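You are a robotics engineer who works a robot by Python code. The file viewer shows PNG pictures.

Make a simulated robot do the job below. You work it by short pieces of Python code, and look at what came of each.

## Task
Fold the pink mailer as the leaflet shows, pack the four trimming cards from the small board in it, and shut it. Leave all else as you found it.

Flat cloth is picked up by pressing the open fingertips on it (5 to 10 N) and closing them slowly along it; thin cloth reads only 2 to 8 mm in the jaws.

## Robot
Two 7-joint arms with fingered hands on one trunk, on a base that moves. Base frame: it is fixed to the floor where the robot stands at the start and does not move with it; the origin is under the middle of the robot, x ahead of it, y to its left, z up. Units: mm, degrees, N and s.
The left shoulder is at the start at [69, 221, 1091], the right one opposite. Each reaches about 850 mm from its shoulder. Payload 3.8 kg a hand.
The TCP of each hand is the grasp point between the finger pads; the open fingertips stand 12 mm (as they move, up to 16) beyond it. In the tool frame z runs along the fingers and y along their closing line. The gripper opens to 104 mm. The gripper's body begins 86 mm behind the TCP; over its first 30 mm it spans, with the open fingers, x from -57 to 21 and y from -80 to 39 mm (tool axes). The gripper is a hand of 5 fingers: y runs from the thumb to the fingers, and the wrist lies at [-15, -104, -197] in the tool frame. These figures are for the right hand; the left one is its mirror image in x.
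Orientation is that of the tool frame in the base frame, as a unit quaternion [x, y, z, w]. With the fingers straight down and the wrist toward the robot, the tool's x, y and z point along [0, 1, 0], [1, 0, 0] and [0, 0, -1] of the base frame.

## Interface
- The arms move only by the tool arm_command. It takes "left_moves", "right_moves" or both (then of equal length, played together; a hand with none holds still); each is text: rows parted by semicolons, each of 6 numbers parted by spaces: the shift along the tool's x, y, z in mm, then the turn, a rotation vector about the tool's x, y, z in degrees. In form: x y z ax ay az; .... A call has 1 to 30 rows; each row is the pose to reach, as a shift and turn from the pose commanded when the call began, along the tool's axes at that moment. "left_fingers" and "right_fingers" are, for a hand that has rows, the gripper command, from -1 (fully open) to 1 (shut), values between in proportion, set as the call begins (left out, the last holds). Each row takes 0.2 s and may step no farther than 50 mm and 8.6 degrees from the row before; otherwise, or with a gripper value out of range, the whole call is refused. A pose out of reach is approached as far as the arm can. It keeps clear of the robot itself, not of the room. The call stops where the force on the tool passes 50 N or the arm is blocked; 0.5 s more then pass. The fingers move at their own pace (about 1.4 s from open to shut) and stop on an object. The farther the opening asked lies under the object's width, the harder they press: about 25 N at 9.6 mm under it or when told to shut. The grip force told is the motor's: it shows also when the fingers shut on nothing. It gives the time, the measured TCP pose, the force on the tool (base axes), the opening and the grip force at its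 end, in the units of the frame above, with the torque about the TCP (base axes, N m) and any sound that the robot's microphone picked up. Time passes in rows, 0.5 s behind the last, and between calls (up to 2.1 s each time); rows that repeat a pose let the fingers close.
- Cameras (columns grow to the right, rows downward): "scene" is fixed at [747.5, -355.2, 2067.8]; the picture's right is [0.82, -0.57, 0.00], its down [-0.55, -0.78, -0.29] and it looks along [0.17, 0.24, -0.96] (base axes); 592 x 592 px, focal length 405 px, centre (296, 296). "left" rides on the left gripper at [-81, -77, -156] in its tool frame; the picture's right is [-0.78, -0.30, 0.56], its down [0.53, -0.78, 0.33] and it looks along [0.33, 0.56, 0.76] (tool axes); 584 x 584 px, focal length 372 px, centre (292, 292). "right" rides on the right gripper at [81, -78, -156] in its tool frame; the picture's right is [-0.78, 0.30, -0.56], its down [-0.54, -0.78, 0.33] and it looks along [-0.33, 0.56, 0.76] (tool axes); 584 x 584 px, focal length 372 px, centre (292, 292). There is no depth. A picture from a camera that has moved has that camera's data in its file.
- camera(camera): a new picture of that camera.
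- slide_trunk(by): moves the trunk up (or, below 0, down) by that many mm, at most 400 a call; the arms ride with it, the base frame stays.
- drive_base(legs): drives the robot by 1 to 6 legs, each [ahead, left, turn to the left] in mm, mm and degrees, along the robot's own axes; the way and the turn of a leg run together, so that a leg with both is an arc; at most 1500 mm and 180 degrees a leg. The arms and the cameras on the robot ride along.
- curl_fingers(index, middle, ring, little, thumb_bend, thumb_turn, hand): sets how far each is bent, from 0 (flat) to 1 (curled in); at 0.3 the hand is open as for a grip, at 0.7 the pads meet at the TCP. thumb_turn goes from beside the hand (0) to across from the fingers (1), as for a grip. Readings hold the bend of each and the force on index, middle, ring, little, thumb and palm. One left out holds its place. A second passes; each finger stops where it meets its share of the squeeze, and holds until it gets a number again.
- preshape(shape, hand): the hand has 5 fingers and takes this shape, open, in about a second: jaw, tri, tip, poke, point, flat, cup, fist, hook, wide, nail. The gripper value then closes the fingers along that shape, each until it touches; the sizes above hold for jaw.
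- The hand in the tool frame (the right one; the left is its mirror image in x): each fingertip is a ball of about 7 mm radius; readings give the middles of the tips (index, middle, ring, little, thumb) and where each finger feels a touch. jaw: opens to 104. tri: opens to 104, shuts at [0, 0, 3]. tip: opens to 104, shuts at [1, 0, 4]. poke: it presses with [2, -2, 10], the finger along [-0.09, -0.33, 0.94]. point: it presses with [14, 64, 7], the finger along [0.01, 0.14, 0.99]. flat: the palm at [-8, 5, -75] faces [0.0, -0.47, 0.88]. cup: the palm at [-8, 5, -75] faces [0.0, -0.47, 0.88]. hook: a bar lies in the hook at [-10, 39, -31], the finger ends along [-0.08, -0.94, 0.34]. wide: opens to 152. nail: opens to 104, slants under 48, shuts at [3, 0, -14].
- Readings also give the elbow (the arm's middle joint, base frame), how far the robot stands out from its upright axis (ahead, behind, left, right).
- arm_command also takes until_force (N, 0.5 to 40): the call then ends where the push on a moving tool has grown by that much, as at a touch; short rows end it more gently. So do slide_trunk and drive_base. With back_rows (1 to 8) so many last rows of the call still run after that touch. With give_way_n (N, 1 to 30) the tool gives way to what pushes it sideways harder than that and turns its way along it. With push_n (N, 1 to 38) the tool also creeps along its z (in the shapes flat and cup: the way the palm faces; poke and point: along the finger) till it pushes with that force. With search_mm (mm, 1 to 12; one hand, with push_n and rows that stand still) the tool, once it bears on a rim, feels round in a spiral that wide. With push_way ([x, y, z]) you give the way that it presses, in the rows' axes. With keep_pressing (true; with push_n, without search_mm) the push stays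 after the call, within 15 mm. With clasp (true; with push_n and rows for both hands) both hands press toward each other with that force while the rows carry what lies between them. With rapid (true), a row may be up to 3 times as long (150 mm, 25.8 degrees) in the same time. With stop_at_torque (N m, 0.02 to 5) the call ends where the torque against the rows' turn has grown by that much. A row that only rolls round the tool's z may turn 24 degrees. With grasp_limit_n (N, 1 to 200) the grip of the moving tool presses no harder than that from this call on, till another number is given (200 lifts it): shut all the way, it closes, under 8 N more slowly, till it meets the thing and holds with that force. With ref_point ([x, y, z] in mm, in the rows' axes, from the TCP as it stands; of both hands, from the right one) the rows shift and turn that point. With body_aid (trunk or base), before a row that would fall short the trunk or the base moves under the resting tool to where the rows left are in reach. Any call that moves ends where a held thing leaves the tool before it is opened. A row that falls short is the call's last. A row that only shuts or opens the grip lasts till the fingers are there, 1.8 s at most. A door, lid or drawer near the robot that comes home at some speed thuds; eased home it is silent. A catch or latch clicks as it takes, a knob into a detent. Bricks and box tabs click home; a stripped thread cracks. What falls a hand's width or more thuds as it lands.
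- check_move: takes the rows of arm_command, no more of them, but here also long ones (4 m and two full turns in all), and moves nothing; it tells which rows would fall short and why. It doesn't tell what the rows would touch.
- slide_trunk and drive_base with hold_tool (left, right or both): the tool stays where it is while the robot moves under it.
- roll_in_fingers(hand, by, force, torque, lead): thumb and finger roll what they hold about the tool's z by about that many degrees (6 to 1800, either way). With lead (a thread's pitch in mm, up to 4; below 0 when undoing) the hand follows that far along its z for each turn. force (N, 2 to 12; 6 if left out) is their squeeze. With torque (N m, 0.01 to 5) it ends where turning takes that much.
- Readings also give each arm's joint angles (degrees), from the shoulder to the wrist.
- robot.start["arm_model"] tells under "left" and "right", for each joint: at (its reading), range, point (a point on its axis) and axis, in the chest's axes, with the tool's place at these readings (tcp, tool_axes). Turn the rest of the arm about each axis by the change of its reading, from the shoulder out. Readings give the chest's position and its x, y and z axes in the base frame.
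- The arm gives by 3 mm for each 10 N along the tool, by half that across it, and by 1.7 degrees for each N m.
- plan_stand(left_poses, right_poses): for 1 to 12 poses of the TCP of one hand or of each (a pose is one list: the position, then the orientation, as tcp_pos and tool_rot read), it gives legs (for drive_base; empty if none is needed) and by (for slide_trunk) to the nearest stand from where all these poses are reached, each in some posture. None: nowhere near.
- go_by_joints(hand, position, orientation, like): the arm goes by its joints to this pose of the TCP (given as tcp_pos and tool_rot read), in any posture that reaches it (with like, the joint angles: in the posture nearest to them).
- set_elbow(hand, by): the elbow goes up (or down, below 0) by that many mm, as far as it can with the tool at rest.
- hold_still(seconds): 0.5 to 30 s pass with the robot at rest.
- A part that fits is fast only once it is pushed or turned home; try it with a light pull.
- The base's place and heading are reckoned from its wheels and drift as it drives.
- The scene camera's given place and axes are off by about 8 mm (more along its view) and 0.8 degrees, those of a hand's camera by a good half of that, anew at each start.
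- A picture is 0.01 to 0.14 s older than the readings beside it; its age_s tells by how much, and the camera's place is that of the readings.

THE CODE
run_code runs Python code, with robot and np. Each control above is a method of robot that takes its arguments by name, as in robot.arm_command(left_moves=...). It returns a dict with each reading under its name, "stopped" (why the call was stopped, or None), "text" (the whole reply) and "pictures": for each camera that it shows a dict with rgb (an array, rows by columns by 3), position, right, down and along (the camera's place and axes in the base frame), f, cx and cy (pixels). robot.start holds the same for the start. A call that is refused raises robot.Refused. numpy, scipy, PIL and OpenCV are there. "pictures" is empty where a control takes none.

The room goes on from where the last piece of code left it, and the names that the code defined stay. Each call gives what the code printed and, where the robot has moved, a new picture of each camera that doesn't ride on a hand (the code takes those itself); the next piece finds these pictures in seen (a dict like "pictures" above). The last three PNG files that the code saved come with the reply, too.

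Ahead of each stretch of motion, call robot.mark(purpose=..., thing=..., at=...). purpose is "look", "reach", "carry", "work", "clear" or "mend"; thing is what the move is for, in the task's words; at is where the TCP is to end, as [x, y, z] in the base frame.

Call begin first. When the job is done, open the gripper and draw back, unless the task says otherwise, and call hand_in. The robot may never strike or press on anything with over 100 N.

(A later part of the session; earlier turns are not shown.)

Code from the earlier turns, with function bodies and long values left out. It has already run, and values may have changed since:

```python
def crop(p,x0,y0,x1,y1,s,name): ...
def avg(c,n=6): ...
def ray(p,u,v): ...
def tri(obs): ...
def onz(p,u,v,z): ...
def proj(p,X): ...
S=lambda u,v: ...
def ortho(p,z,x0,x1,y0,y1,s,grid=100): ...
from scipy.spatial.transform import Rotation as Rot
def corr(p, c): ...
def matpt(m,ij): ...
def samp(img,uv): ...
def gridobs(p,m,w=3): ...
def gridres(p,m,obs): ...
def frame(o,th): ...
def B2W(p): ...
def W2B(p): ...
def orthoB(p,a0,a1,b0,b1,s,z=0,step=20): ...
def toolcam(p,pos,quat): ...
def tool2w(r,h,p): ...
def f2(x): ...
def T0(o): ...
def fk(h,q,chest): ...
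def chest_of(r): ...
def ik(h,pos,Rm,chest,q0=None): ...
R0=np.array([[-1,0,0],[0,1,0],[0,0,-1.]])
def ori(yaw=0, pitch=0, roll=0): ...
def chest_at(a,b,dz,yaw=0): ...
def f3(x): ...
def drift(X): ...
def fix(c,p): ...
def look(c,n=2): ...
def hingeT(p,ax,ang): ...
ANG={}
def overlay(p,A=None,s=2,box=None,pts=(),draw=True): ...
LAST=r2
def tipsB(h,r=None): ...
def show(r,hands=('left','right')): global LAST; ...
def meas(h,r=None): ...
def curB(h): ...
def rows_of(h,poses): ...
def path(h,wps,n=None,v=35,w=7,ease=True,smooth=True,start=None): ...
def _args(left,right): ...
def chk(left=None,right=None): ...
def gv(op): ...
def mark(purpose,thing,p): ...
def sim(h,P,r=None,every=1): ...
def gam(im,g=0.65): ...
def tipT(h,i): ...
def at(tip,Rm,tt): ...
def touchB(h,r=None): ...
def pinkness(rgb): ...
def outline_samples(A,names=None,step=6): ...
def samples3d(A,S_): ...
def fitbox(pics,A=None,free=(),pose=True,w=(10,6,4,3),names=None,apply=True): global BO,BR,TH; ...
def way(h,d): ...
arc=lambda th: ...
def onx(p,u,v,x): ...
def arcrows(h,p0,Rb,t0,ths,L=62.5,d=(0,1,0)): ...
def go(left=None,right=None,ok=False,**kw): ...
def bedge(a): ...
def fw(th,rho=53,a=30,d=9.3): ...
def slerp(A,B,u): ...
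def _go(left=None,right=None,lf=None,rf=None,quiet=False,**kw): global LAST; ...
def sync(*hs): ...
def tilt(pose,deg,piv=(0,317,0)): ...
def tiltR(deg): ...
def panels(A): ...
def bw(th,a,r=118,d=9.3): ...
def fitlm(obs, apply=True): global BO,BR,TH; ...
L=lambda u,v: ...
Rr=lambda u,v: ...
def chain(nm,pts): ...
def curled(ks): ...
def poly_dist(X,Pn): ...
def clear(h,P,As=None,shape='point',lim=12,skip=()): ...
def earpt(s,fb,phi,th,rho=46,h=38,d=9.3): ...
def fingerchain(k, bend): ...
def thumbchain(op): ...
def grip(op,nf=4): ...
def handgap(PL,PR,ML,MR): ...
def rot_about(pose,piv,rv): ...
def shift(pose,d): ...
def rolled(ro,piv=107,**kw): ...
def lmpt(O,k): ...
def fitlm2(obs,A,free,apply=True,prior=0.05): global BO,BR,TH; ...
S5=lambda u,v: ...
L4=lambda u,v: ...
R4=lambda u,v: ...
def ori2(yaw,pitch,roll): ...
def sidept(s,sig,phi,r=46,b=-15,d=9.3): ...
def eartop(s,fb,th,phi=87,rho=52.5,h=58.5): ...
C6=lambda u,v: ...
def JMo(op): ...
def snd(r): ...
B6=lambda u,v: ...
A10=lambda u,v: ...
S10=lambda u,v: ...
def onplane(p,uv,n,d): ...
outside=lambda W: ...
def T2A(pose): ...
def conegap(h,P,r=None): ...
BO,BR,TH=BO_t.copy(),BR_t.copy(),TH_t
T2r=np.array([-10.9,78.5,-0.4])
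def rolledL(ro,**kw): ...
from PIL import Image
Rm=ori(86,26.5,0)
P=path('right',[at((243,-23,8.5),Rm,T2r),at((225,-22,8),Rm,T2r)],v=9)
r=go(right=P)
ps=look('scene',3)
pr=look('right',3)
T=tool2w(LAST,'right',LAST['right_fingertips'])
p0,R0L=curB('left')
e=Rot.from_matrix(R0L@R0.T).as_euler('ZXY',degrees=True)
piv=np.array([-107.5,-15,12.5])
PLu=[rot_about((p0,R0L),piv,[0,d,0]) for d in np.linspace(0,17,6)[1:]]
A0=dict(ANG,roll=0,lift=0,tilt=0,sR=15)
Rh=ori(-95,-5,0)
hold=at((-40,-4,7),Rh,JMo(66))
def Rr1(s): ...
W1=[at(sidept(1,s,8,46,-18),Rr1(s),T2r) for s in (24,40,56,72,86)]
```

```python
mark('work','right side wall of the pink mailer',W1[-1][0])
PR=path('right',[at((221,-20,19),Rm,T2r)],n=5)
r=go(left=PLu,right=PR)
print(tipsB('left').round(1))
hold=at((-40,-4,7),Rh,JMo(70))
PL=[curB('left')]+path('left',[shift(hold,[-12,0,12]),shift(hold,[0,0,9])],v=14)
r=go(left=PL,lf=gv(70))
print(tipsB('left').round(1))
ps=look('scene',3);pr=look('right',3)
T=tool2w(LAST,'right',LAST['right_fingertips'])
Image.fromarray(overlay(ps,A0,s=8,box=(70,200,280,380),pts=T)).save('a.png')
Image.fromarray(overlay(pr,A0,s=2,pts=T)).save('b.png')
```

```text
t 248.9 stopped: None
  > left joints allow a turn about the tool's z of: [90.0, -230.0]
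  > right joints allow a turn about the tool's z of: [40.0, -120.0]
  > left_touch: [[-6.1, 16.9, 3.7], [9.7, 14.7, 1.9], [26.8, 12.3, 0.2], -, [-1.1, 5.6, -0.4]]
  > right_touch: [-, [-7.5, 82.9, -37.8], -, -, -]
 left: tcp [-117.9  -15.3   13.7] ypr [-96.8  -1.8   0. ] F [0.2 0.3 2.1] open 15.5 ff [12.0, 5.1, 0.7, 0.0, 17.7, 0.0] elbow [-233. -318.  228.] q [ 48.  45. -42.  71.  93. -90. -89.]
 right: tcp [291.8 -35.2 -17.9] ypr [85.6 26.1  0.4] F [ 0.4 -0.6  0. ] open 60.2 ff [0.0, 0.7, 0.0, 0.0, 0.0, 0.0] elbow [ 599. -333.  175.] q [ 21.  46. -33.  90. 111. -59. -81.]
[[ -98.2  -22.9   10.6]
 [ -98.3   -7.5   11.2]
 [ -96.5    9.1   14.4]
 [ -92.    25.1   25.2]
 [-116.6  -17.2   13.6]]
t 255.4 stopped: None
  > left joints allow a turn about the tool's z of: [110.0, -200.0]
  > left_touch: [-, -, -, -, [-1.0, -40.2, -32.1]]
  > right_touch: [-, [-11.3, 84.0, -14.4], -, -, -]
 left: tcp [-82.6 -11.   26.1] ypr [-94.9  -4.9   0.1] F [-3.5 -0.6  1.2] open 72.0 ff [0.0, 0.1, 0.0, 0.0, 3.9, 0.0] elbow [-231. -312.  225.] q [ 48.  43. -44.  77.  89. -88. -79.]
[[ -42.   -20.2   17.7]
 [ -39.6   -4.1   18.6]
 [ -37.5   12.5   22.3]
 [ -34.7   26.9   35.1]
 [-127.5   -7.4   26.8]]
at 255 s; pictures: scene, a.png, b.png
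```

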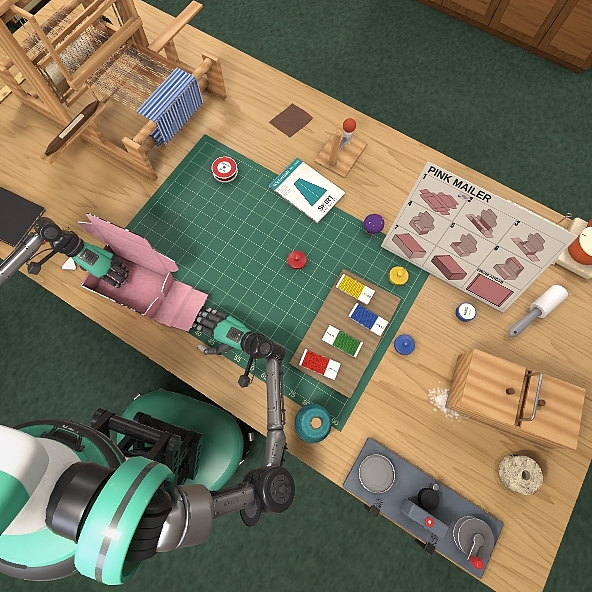

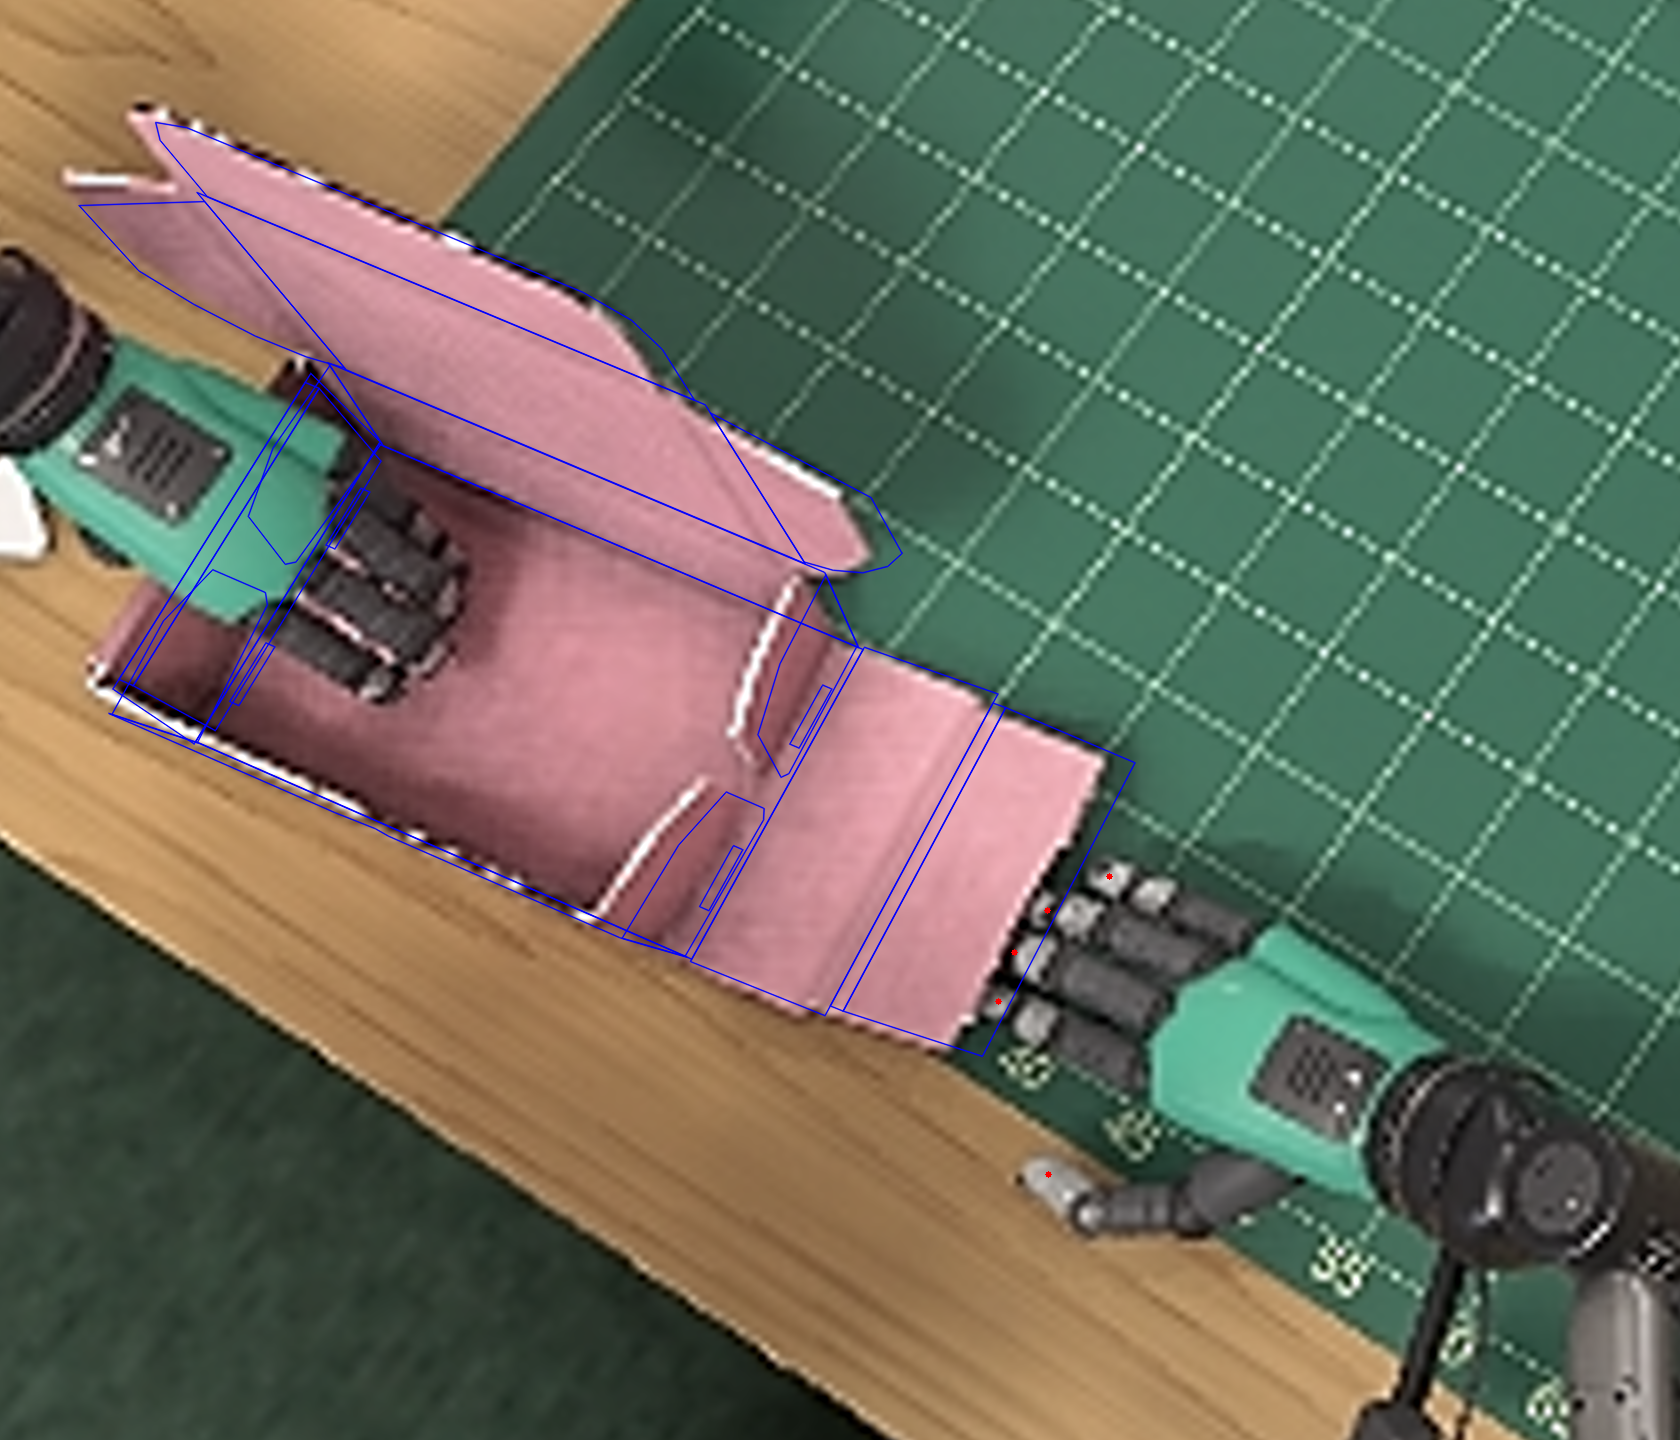

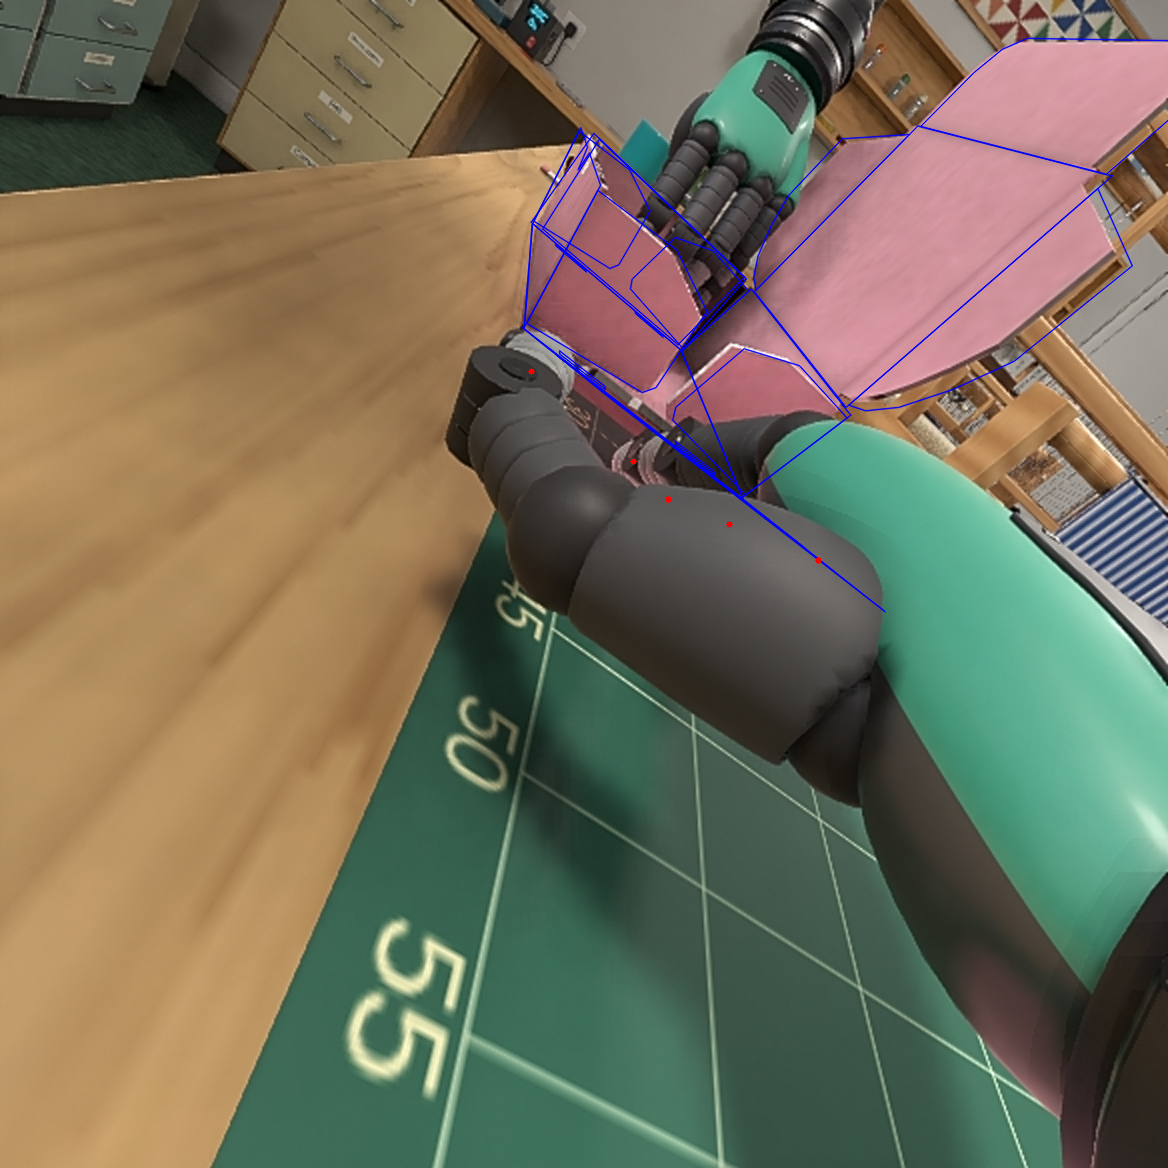

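```python
show(LAST);print(touchB('left'),touchB('right'))
```

```text
t 255.4 stopped: None
  > left joints allow a turn about the tool's z of: [110.0, -200.0]
  > left_touch: [-, -, -, -, [-1.0, -40.2, -32.1]]
  > right_touch: [-, [-11.3, 84.0, -14.4], -, -, -]
 left: tcp [-82.6 -11.   26.1] ypr [-94.9  -4.9   0.1] F [-3.5 -0.6  1.2] open 72.0 ff [0.0, 0.1, 0.0, 0.0, 3.9, 0.0] elbow [-231. -312.  225.] q [ 48.  43. -44.  77.  89. -88. -79.]
 right: tcp [292.2 -36.1 -18.7] ypr [85.6 26.3  0.2] F [3.2 0.3 0.9] open 59.8 ff [0.0, 3.1, 0.0, 0.1, 0.1, 0.1] elbow [ 599. -333.  175.] q [ 20.  46. -33.  90. 111. -59. -81.]
[None, None, None, None, [-119.9, -8.9, 61.5]] [None, [224.3, -19.5, 31.4], None, None, None]
at 255 s; pictures: none, as the robot has not moved
```

```python
pl=look('left',3)
A1=dict(ANG,roll=0,lift=0,tilt=0,sR=14)
sv=(BO.copy(),BR.copy(),TH)
BO,BR=frame(B2W([-9,0,0]),TH)
fitbox([ps,pr,pl],A1,free=('back','lid','wR','wL','sR','front','roll','lift'))
print(W2B(sv[0]).round(1),TH-sv[2])
Image.fromarray(overlay(ps,s=8,box=(70,200,280,380))).save('a.png')
Image.fromarray(np.hstack([overlay(pl,s=1.6),overlay(pr,s=1.6)])).save('h.png')
show(LAST);print(touchB('left'),touchB('right'))
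```

```text
fit [ 1.   0.1 -1. ] {'back': 84.0, 'lid': 2.0, 'wR': 0.0, 'wL': 9.0, 'sR': 17.0, 'front': 83.0, 'roll': 0.0, 'lift': 1.0} n [332, 187, 168] med 0.56
[8.  0.1 0. ] -0.988191099585098
t 255.4 stopped: None
  > left joints allow a turn about the tool's z of: [110.0, -200.0]
  > left_touch: [-, -, -, -, [-1.0, -40.2, -32.1]]
  > right_touch: [-, [-11.3, 84.0, -14.4], -, -, -]
 left: tcp [-74.4 -12.4  26.1] ypr [-93.9  -4.9   0.1] F [-3.5 -0.6  1.2] open 72.0 ff [0.0, 0.1, 0.0, 0.0, 3.9, 0.0] elbow [-218. -316.  225.] q [ 48.  43. -44.  77.  89. -88. -79.]
 right: tcp [300.8 -31.  -18.7] ypr [86.6 26.3  0.2] F [3.2 0.3 0.9] open 59.8 ff [0.0, 3.1, 0.0, 0.1, 0.1, 0.1] elbow [ 612. -322.  175.] q [ 20.  46. -33.  90. 111. -59. -81.]
[None, None, None, None, [-111.7, -10.9, 61.5]] [None, [232.7, -15.6, 31.4], None, None, None]
at 255 s; pictures: a.png, h.png
```

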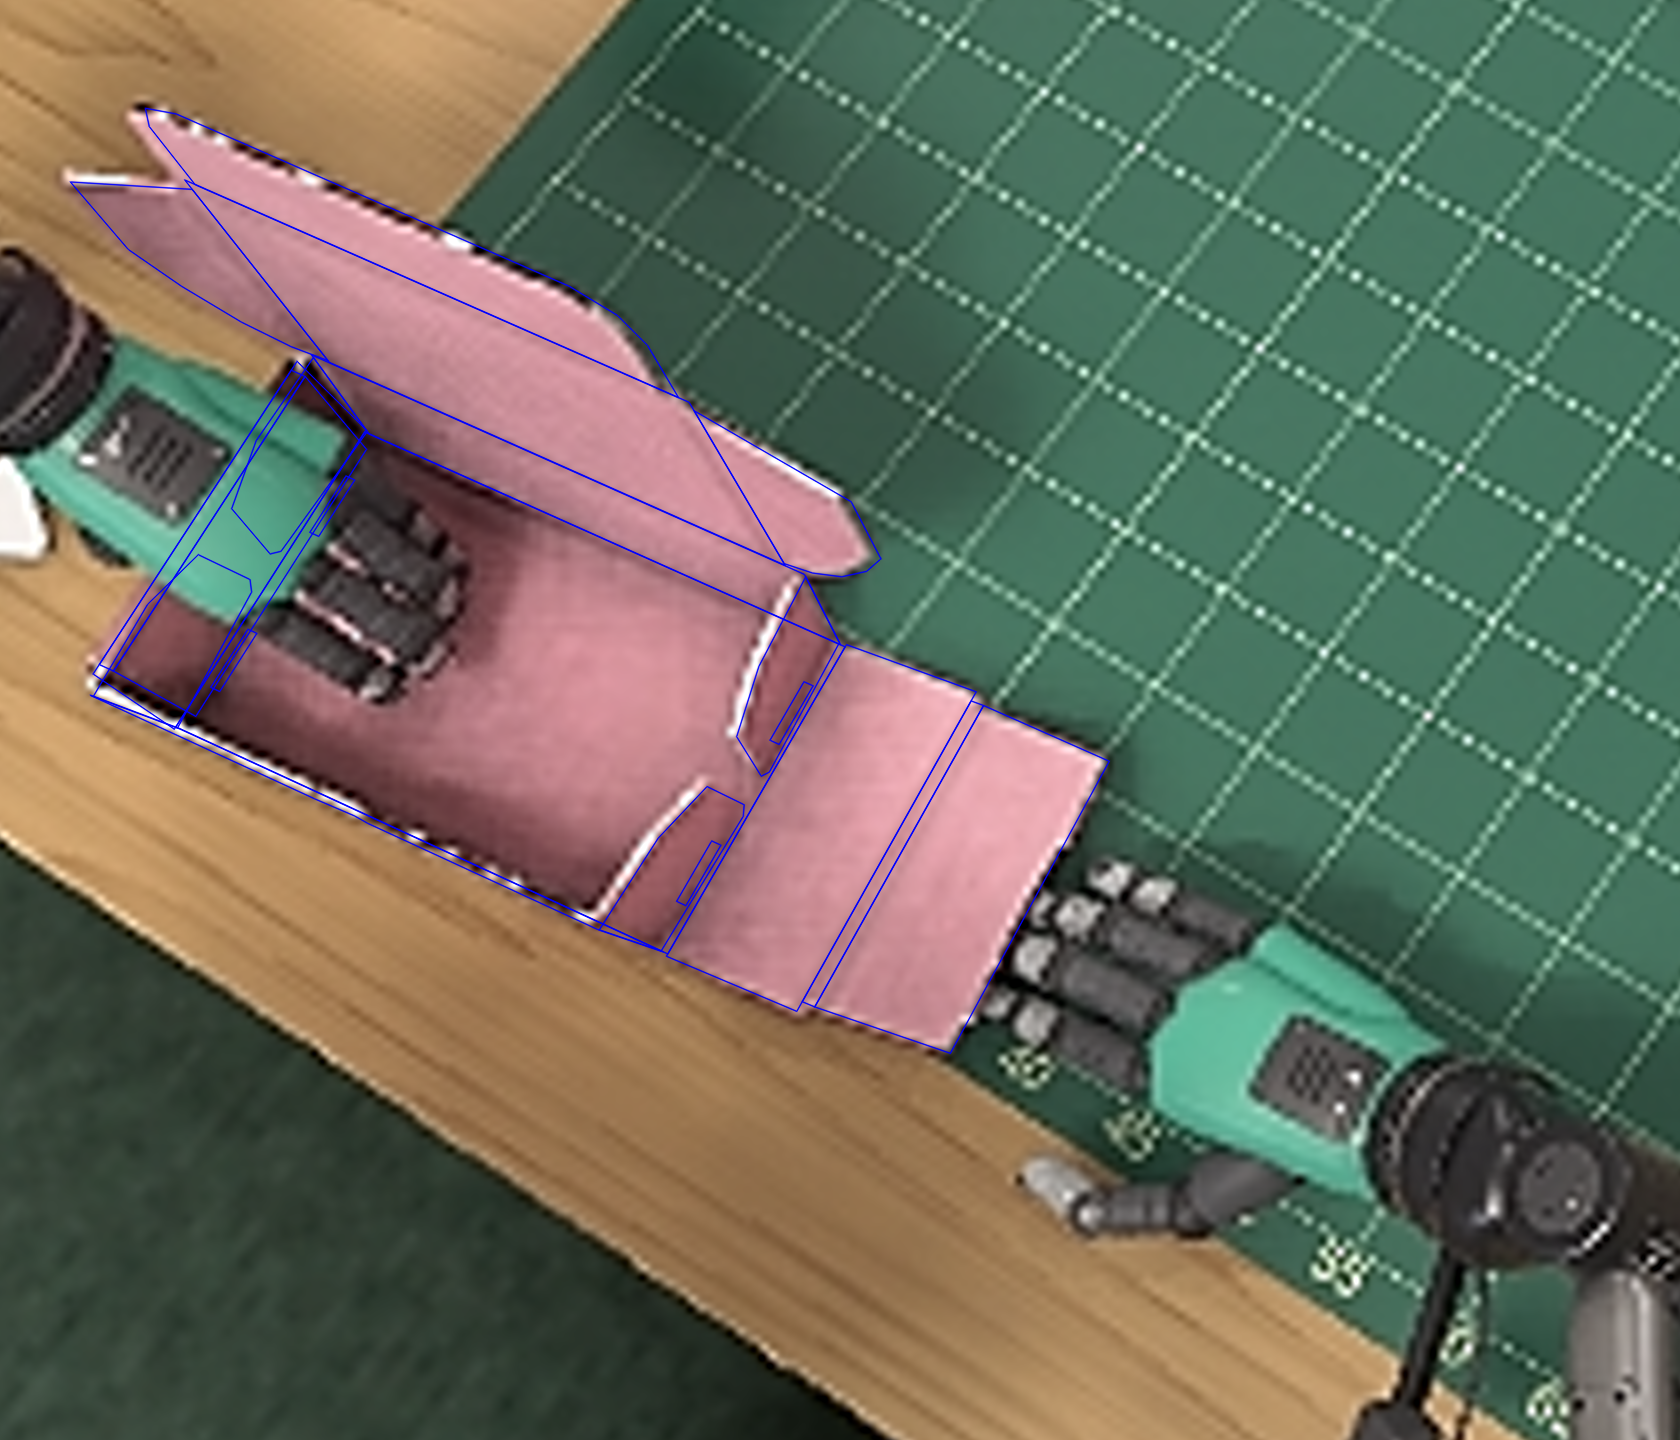

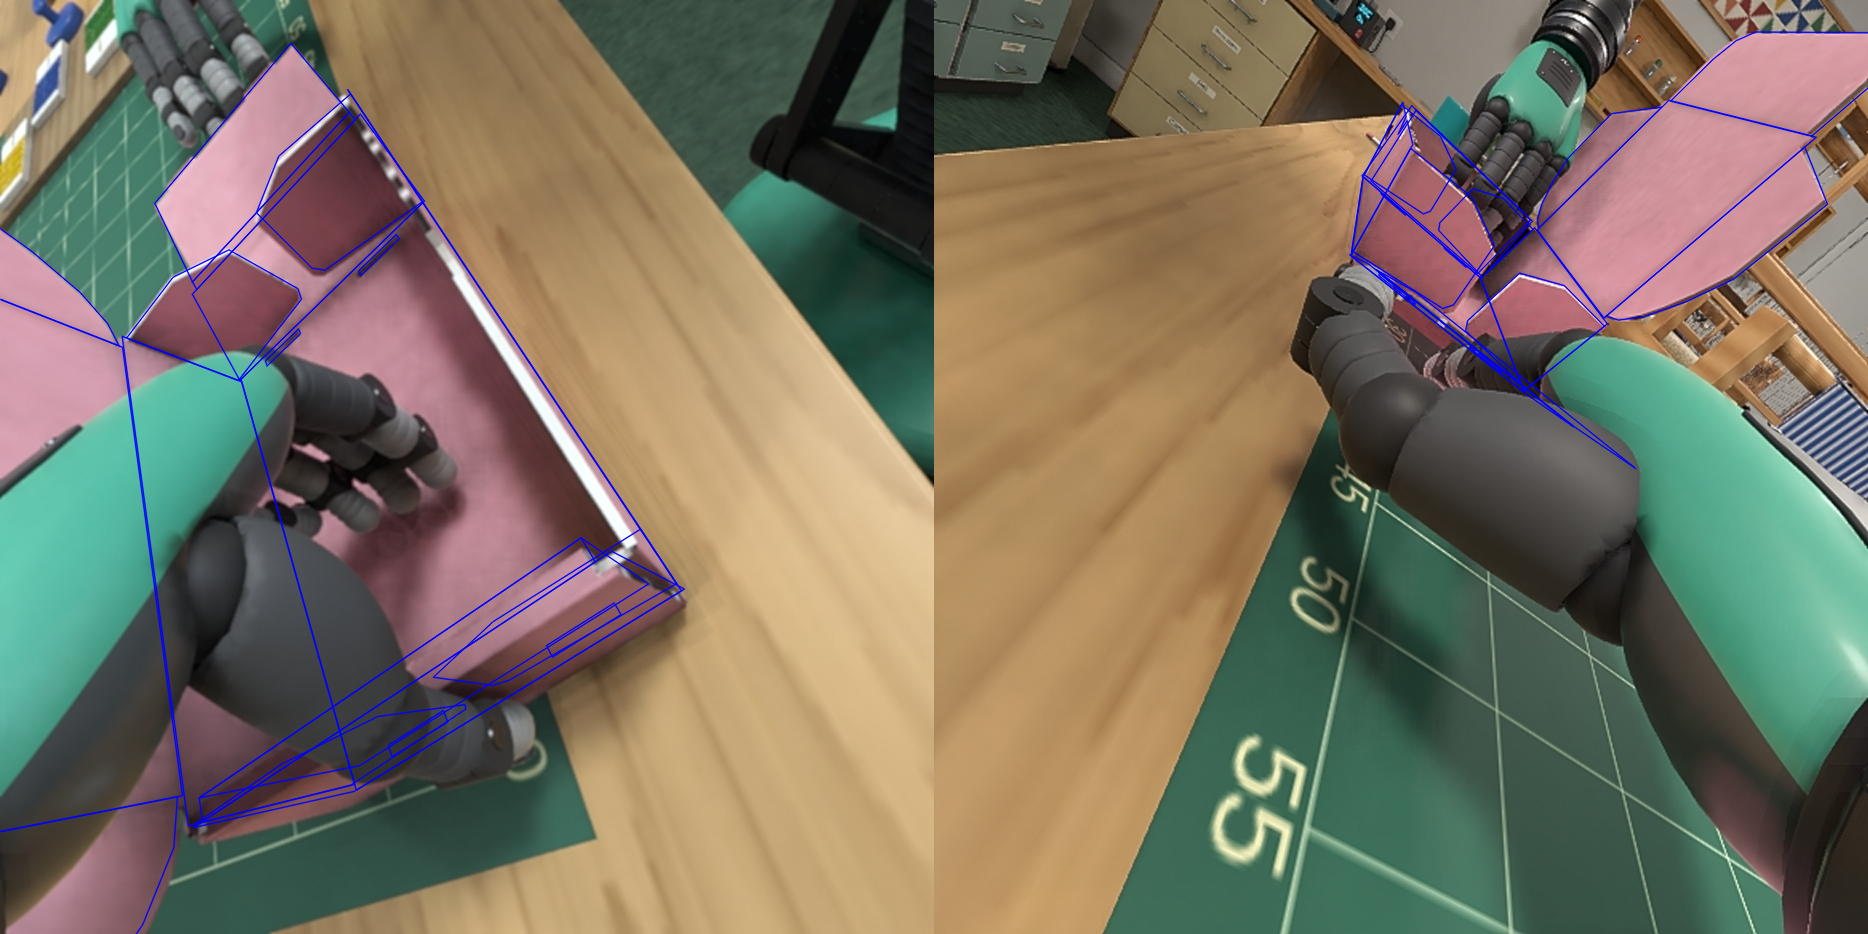

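```python
BO,BR=frame(B2W([-2,0,0]),TH);ANG.update(roll=0,lift=0,tilt=0)
pL=curB('left');pR=curB('right');print(pL[0],pR[0],tipsB('right')[1])
PL=path('left',[shift(pL,[-6,0,-10])],n=3);PR=path('right',[shift(pR,[-4,0,10])],n=3)
r=go(left=PL,right=PR)
print(touchB('left'),touchB('right'))
r=go(left=[curB('left')]*4,push_n=20,push_way=way('left',[0,0,-1]),keep_pressing=True)
show(r);print(touchB('left'),touchB('right'),tipsB('right').round(1))
```

```text
[-71.76 -12.72  27.06] [300.75 -30.7  -16.38] [231.65 -15.46  16.51]
t 256.5 stopped: None
  > left joints allow a turn about the tool's z of: [100.0, -170.0]
  > right joints allow a turn about the tool's z of: [40.0, -120.0]
  > left_touch: [-, -, -, -, [-1.4, -35.8, -42.4]]
  > right_touch: [-, [-10.7, 81.5, -14.7], [-29.5, 82.3, -15.5], -, -]
 left: tcp [-77.4 -12.9  16. ] ypr [-94.   -4.8   0.1] F [-2.   0.1  1.7] open 70.9 ff [0.0, 0.2, 0.0, 0.0, 2.1, 0.1] elbow [-212. -319.  222.] q [ 48.  43. -44.  76.  89. -87. -81.]
 right: tcp [296.7 -30.9  -8. ] ypr [86.5 26.1  0.5] F [ 2.3  0.3 -0.4] open 60.2 ff [0.0, 0.9, 0.5, 0.1, 0.1, 0.0] elbow [ 616. -320.  170.] q [ 21.  46. -33.  91. 110. -59. -79.]
[None, None, None, None, [-109.5, -12.1, 61.3]] [None, [230.8, -16.0, 41.0], [231.5, 2.8, 42.0], None, None]
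t 257.9 stopped: None
  > left joints allow a turn about the tool's z of: [100.0, -170.0]
  > left_mean force: [-2.1, 1.52, 14.34]
  > left_touch: [[-10.7, 44.2, 10.6], [8.5, 40.6, 12.0], -, -, [-1.0, -37.4, -44.9]]
  > right_mean force: [0.74, -1.1, -0.47]
  > right_touch: [-, [-12.4, 82.9, -15.5], -, -, -]
 left: tcp [-75.  -11.8  14.2] ypr [-94.   -3.4   0.4] F [-2.9 -0.8 18.6] open 68.9 ff [9.8, 7.3, 0.0, 0.1, 1.8, 0.0] elbow [-210. -318.  221.] q [ 47.  43. -43.  75.  90. -87. -82.]
t 257.9 stopped: None
  > left joints allow a turn about the tool's z of: [100.0, -170.0]
  > left_mean force: [-2.1, 1.52, 14.34]
  > left_touch: [[-10.7, 44.2, 10.6], [8.5, 40.6, 12.0], -, -, [-1.0, -37.4, -44.9]]
  > right_mean force: [0.74, -1.1, -0.47]
  > right_touch: [-, [-12.4, 82.9, -15.5], -, -, -]
 left: tcp [-75.  -11.8  14.2] ypr [-94.   -3.4   0.4] F [-2.9 -0.8 18.6] open 68.9 ff [9.8, 7.3, 0.0, 0.1, 1.8, 0.0] elbow [-210. -318.  221.] q [ 47.  43. -43.  75.  90. -87. -82.]
 right: tcp [298.2 -32.7  -6.6] ypr [86.6 26.1  0.4] F [ 1.4 -0.5 -0.2] open 60.1 ff [0.0, 1.6, 0.0, 0.0, 0.0, 0.0] elbow [ 616. -321.  175.] q [ 21.  46. -33.  91. 110. -59. -79.]
[[-32.3, -25.4, 0.9], [-34.6, -6.0, -0.1], None, None, [-109.6, -10.7, 61.2]] [None, [231.4, -16.2, 43.7], None, None, None] [[232.  -36.4  33. ]
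 [230.  -16.5  25.7]
 [232.5   1.2  35.4]
 [251.2  19.8  49.2]
 [284.9 -87.6  52.2]]
at 258 s; pictures: scene
```

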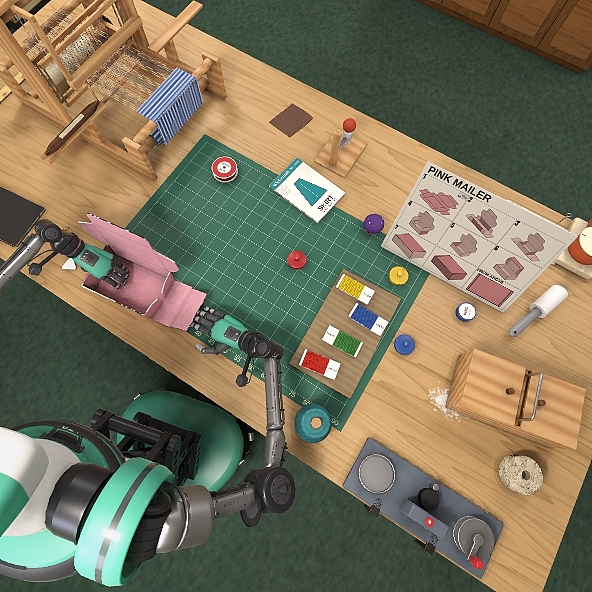

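```python
Cc=np.array([-11,84.,-15])
def edgept(s,rad=130.5,b=-16): return np.array([107+rad*np.cos(np.radians(s)),b,rad*np.sin(np.radians(s))])
def Rr1(s): return ori(np.interp(s,[20,86],[86.6,90]),np.interp(s,[20,86],[26.3,13]),0)
W1=[at(edgept(s),Rr1(s),Cc) for s in (30,42)]
for s,w in zip((30,42),W1):
    t=w[0]+w[1]@T2r-[107,0,0];c,sn=np.cos(np.radians(s)),np.sin(np.radians(s));print(s,t[0]*c+t[2]*sn-70,t[0]*sn-t[2]*c)
W1+=[at(sidept(1,s,ph,r_,-16),Rr1(s),T2r) for s,ph,r_ in ((56,4,49),(72,7,47),(86,8,46))]
P=path('right',W1,v=16,w=5);print(len(P))
chk(right=P);conegap('right',P[::3])
r=go(right=P)
show(r);print(touchB('left'),touchB('right'),tipsB('right').round(1))
ps=look('scene',3);pr=look('right',3);pl=look('left',3)
A1=dict(ANG,sR=86,iR=8)
Image.fromarray(overlay(ps,A1,s=8,box=(70,200,280,380))).save('a.png')
Image.fromarray(np.hstack([overlay(pl,A1,s=1.6),overlay(pr,A1,s=1.6)])).save('h.png')
```

```text
30 51.8532209137303 12.986558938900508
42 49.81232964592911 11.36600983902941
12
check: every row is in reach
right fingertips at the last pose, as now bent (base frame): [[628.0, 139.0, 1002.0], [644.0, 150.0, 994.0], [660.0, 160.0, 1005.0], [684.0, 157.0, 1022.0], [613.0, 74.0, 1035.0]]
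cone gap [55, 61, 64, 59]
t 262.4 stopped: None
  > right joints allow a turn about the tool's z of: [190.0, -140.0]
  > left_touch: [[-8.7, 44.4, 11.2], [7.8, 38.0, 11.7], -, -, [-1.2, -37.4, -46.7]]
  > right_touch: [-, [-10.5, 82.3, 7.7], -, -, -]
 right: tcp [193.2 -27.   97.5] ypr [90.1 12.6  0. ] F [ 0.7 -0.9  0.3] open 60.5 ff [0.0, 0.6, 0.3, 0.0, 0.1, 0.0] elbow [ 570. -237.  202.] q [ 45.  38. -47. 101.  88. -66. -43.]
t 262.4 stopped: None
  > right joints allow a turn about the tool's z of: [190.0, -140.0]
  > left_touch: [[-8.7, 44.4, 11.2], [7.8, 38.0, 11.7], -, -, [-1.2, -37.4, -46.7]]
  > right_touch: [-, [-10.5, 82.3, 7.7], -, -, -]
 left: tcp [-75.3 -11.6  13.7] ypr [-93.9  -3.3   0.3] F [-2.4 -0.2 19. ] open 67.6 ff [13.4, 4.2, 0.1, 0.0, 1.4, 0.1] elbow [-212. -316.  221.] q [ 47.  42. -43.  74.  90. -87. -82.]
 right: tcp [193.2 -27.   97.5] ypr [90.1 12.6  0. ] F [ 0.7 -0.9  0.3] open 60.5 ff [0.0, 0.6, 0.3, 0.0, 0.1, 0.0] elbow [ 570. -237.  202.] q [ 45.  38. -47. 101.  88. -66. -43.]
[[-32.3, -23.2, -0.1], [-37.6, -6.3, -0.2], None, None, [-109.9, -10.7, 62.5]] [None, [111.2, -16.5, 108.0], None, None, None] [[119.9 -34.7 120.6]
 [119.  -16.1 112.5]
 [117.6   2.9 122.7]
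 [131.5  22.4 140.4]
 [169.3 -82.7 150.7]]
at 262 s; pictures: scene, a.png, h.png
```

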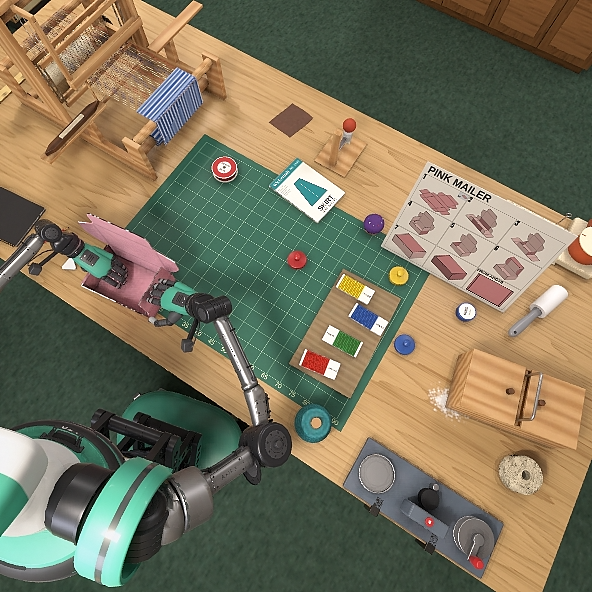

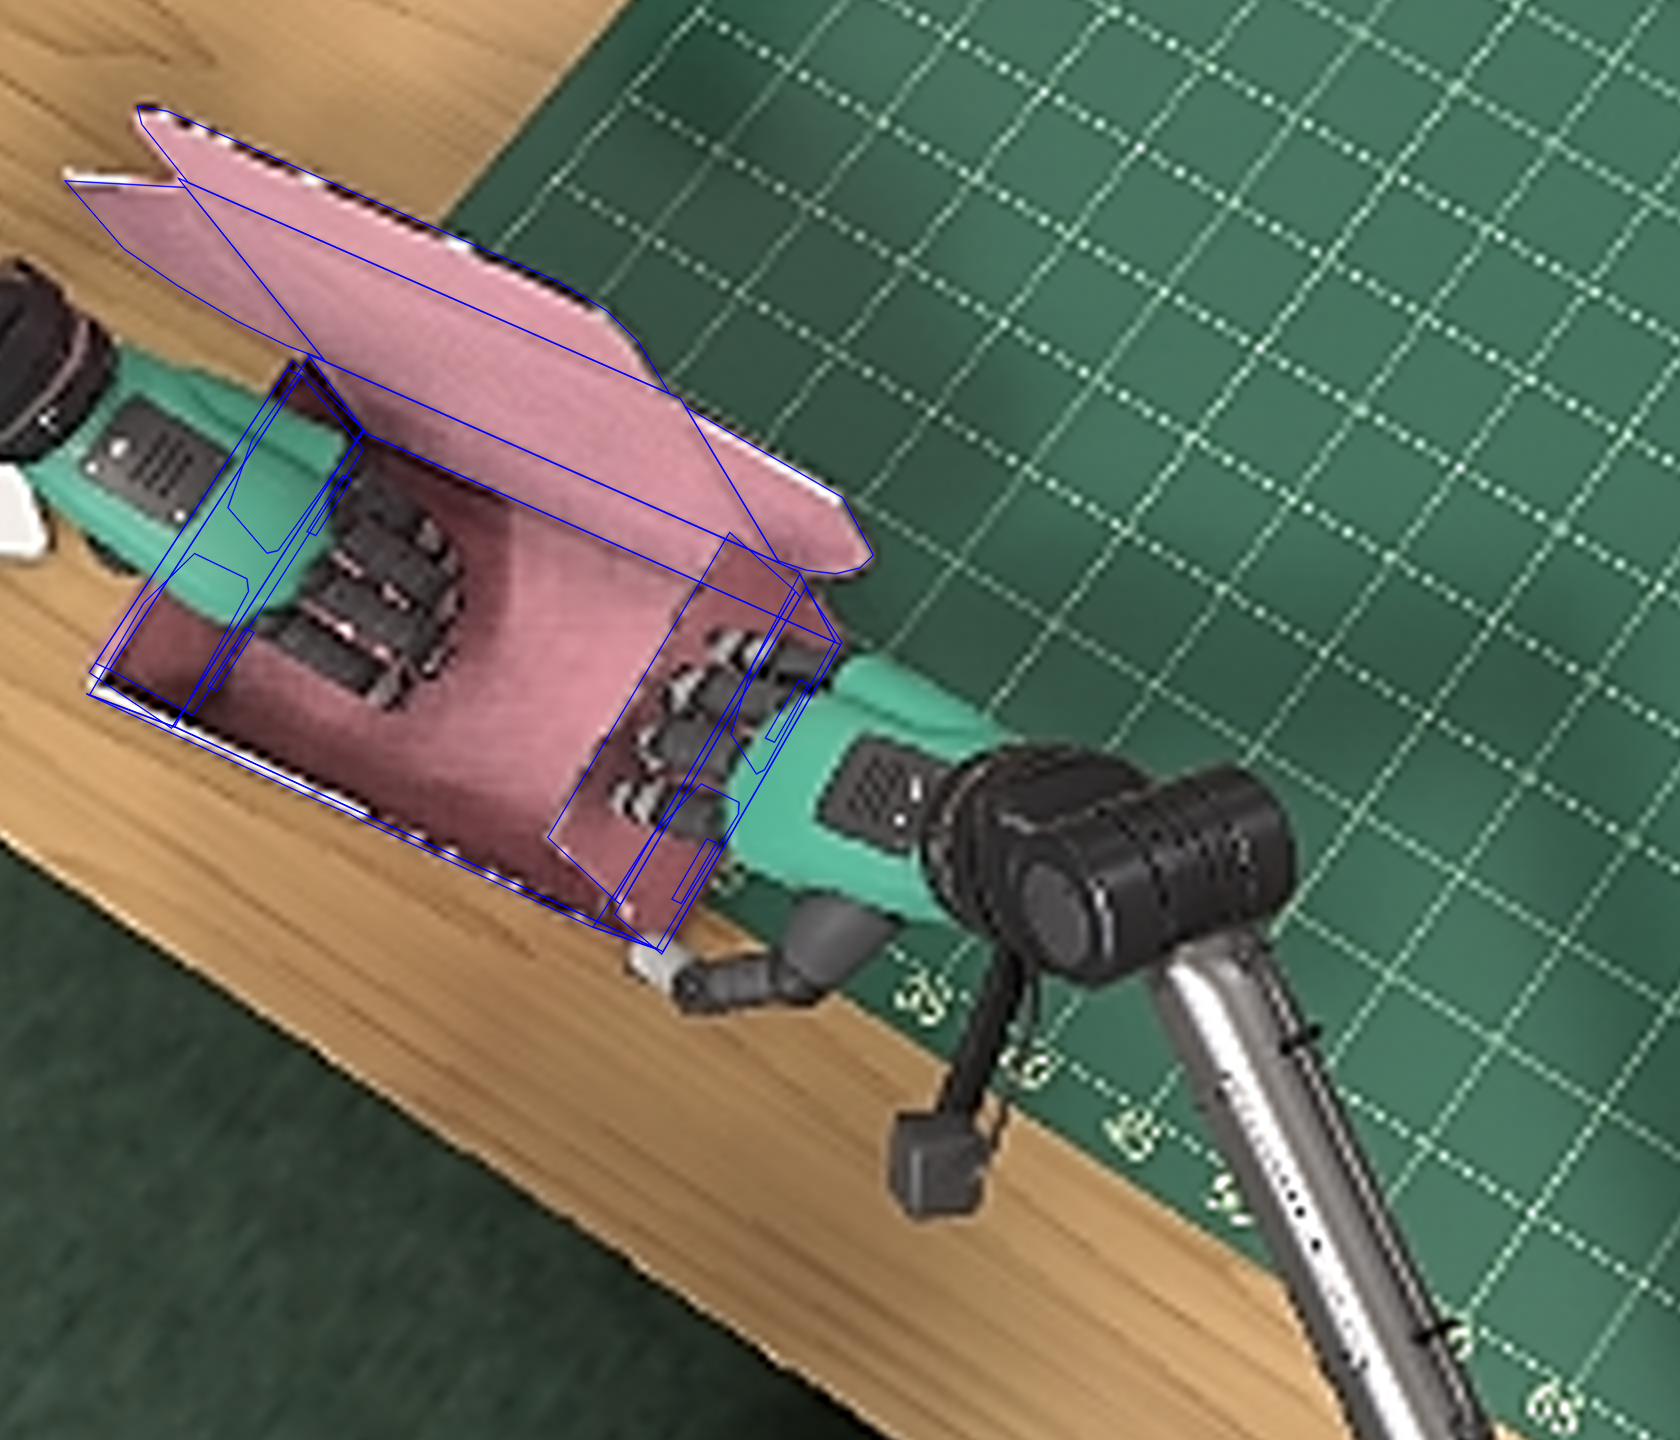

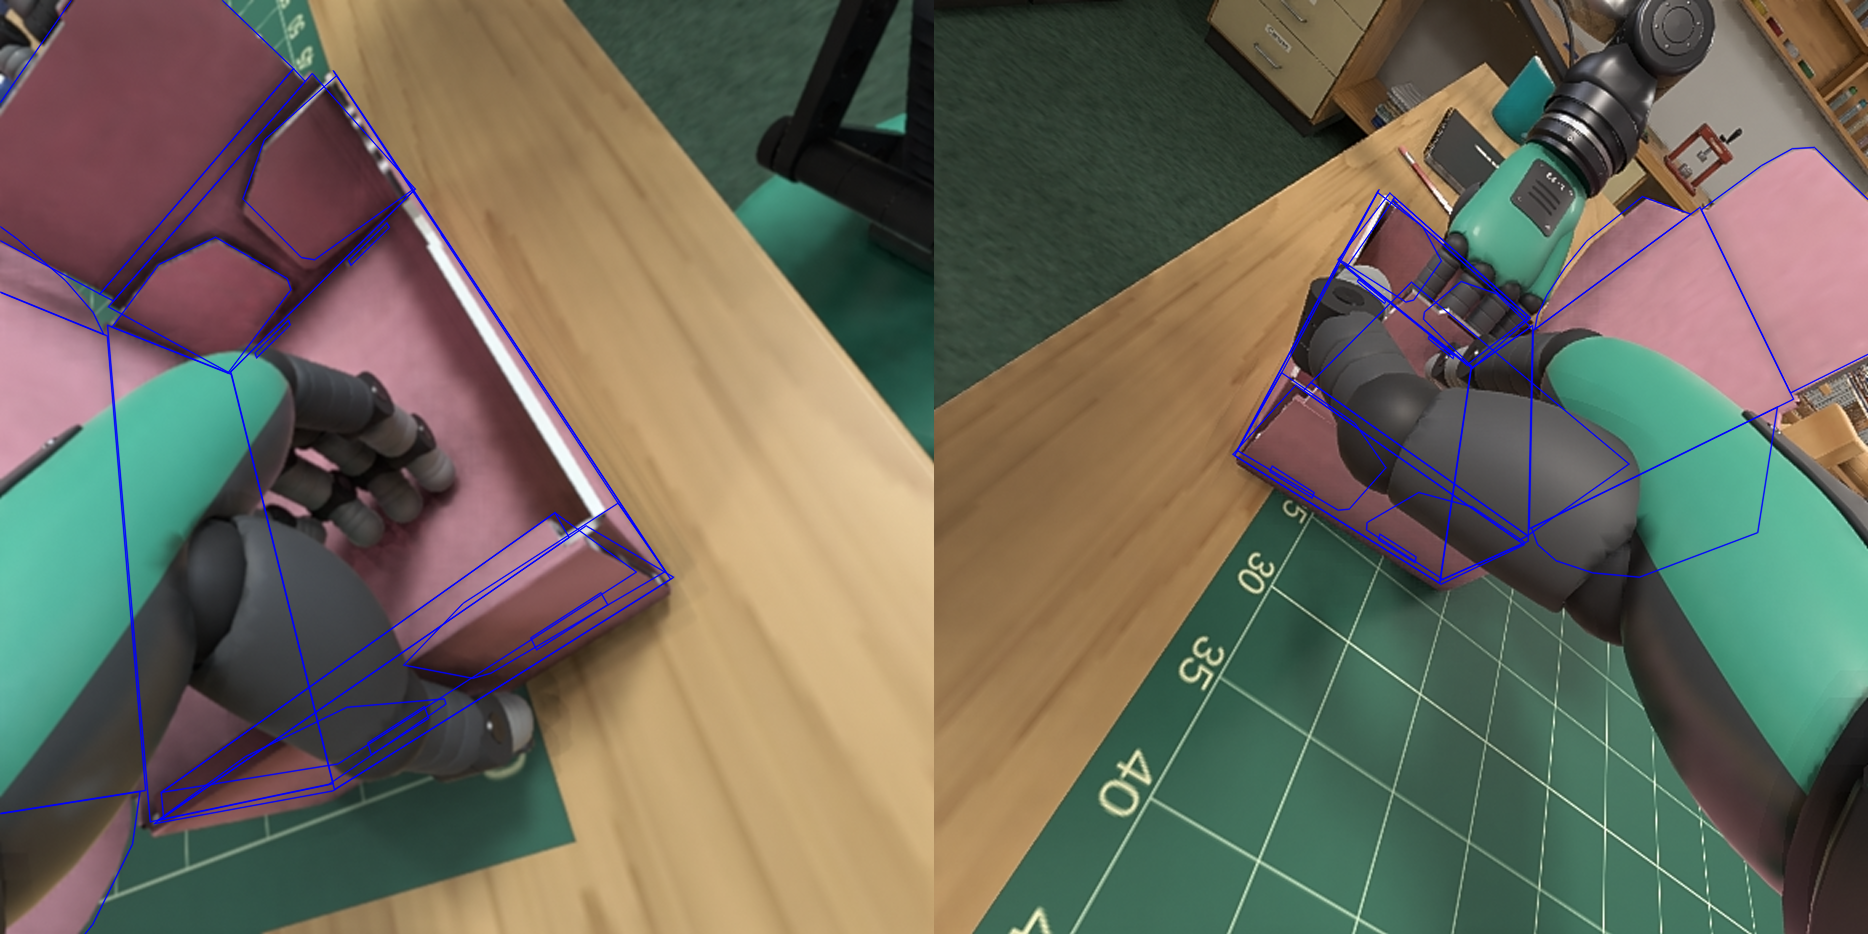

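```python
JMr=lambda op: JMo(op)*[-1,1,1]
phis=[10,25,40,55,70,85,100,116,132]
def Rr2(ph): return ori(90,np.interp(ph,[10,132],[13,0]),0)
ops=[104]*5+[94,83,72,62]
W2=[at(sidept(1,90.5,ph,46,-8),Rr2(ph),JMr(op)) for ph,op in zip(phis,ops)]
for w,ph,op in zip(W2,phis,ops):
    clear('right',[w],dict(ANG,sR=90.5,iR=ph),grip(op),lim=8)
sim('right',W2)
handgap([curB('left')]*9,W2,grip(68),grip(104))
end=(np.array([104,-19,29.]),ori(90,0,0));sim('right',[end]);clear('right',[end],dict(ANG,sR=90,iR=180),grip(10),lim=8)
```

```text
1 [165. -19. 108.] low thT 84 ['iR:f0T 2']
1 [152. -19. 108.] low thT 85 ['iR:f0T 2']
1 [140. -19. 105.] low thT 84 ['iR:f0T 2']
1 [130. -19.  99.] low thT 80 ['iR:f0T 2']
1 [122. -19.  90.] low thT 73 ['iR:f0T 2']
1 [111. -19.  82.] low thT 66 ['iR:f0T 3']
1 [104. -19.  72.] low thT 59 ['iR:f0T 3']
1 [ 99. -19.  61.] low f0T 49 ['iR:f0T 2']
1 [ 99. -19.  50.] low f0T 36 ['iR:f0T 2']
1 [165. -19. 108.] 0.0 [ 48.  33. -49.  98.  86. -66. -41.] elbow [ 549. -221.  206.] d 454
2 [152. -19. 108.] 0.0 [ 50.  31. -50.  97.  84. -66. -38.] elbow [ 537. -213.  208.] d 458
3 [140. -19. 105.] 0.0 [ 52.  28. -52.  95.  82. -67. -37.] elbow [ 526. -207.  209.] d 463
4 [130. -19.  99.] 0.0 [ 53.  26. -54.  94.  80. -67. -35.] elbow [ 515. -202.  210.] d 468
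5 [122. -19.  90.] 0.0 [ 53.  25. -55.  92.  78. -67. -35.] elbow [ 506. -199.  210.] d 474
6 [111. -19.  82.] 0.0 [ 54.  22. -57.  90.  76. -68. -34.] elbow [ 494. -195.  210.] d 481
7 [104. -19.  72.] 0.0 [ 55.  21. -58.  88.  75. -68. -33.] elbow [ 485. -193.  211.] d 488
8 [ 99. -19.  61.] 0.0 [ 55.  19. -60.  86.  73. -68. -33.] elbow [ 477. -191.  210.] d 494
9 [ 99. -19.  50.] 0.0 [ 55.  18. -61.  85.  72. -68. -33.] elbow [ 472. -190.  210.] d 499
hands: ['f3-f2T 130', 'f3-f2T 118', 'f3-f2T 105', 'f3-f2T 92', 'f3-f2T 80', 'f3-f2T 67', 'f3-f2T 55', 'f3-f2T 48', 'f3-f3T 44']
1 [104. -19.  29.] 0.0 [ 53.  18. -60.  84.  71. -67. -35.] elbow [ 474. -197.  200.] d 502
1 [104. -19.  29.] low f0T 17 ['efR:thT -1', 'sR:thT 1', 'iR:f2T 1']
at 262 s; pictures: none, as the robot has not moved
```

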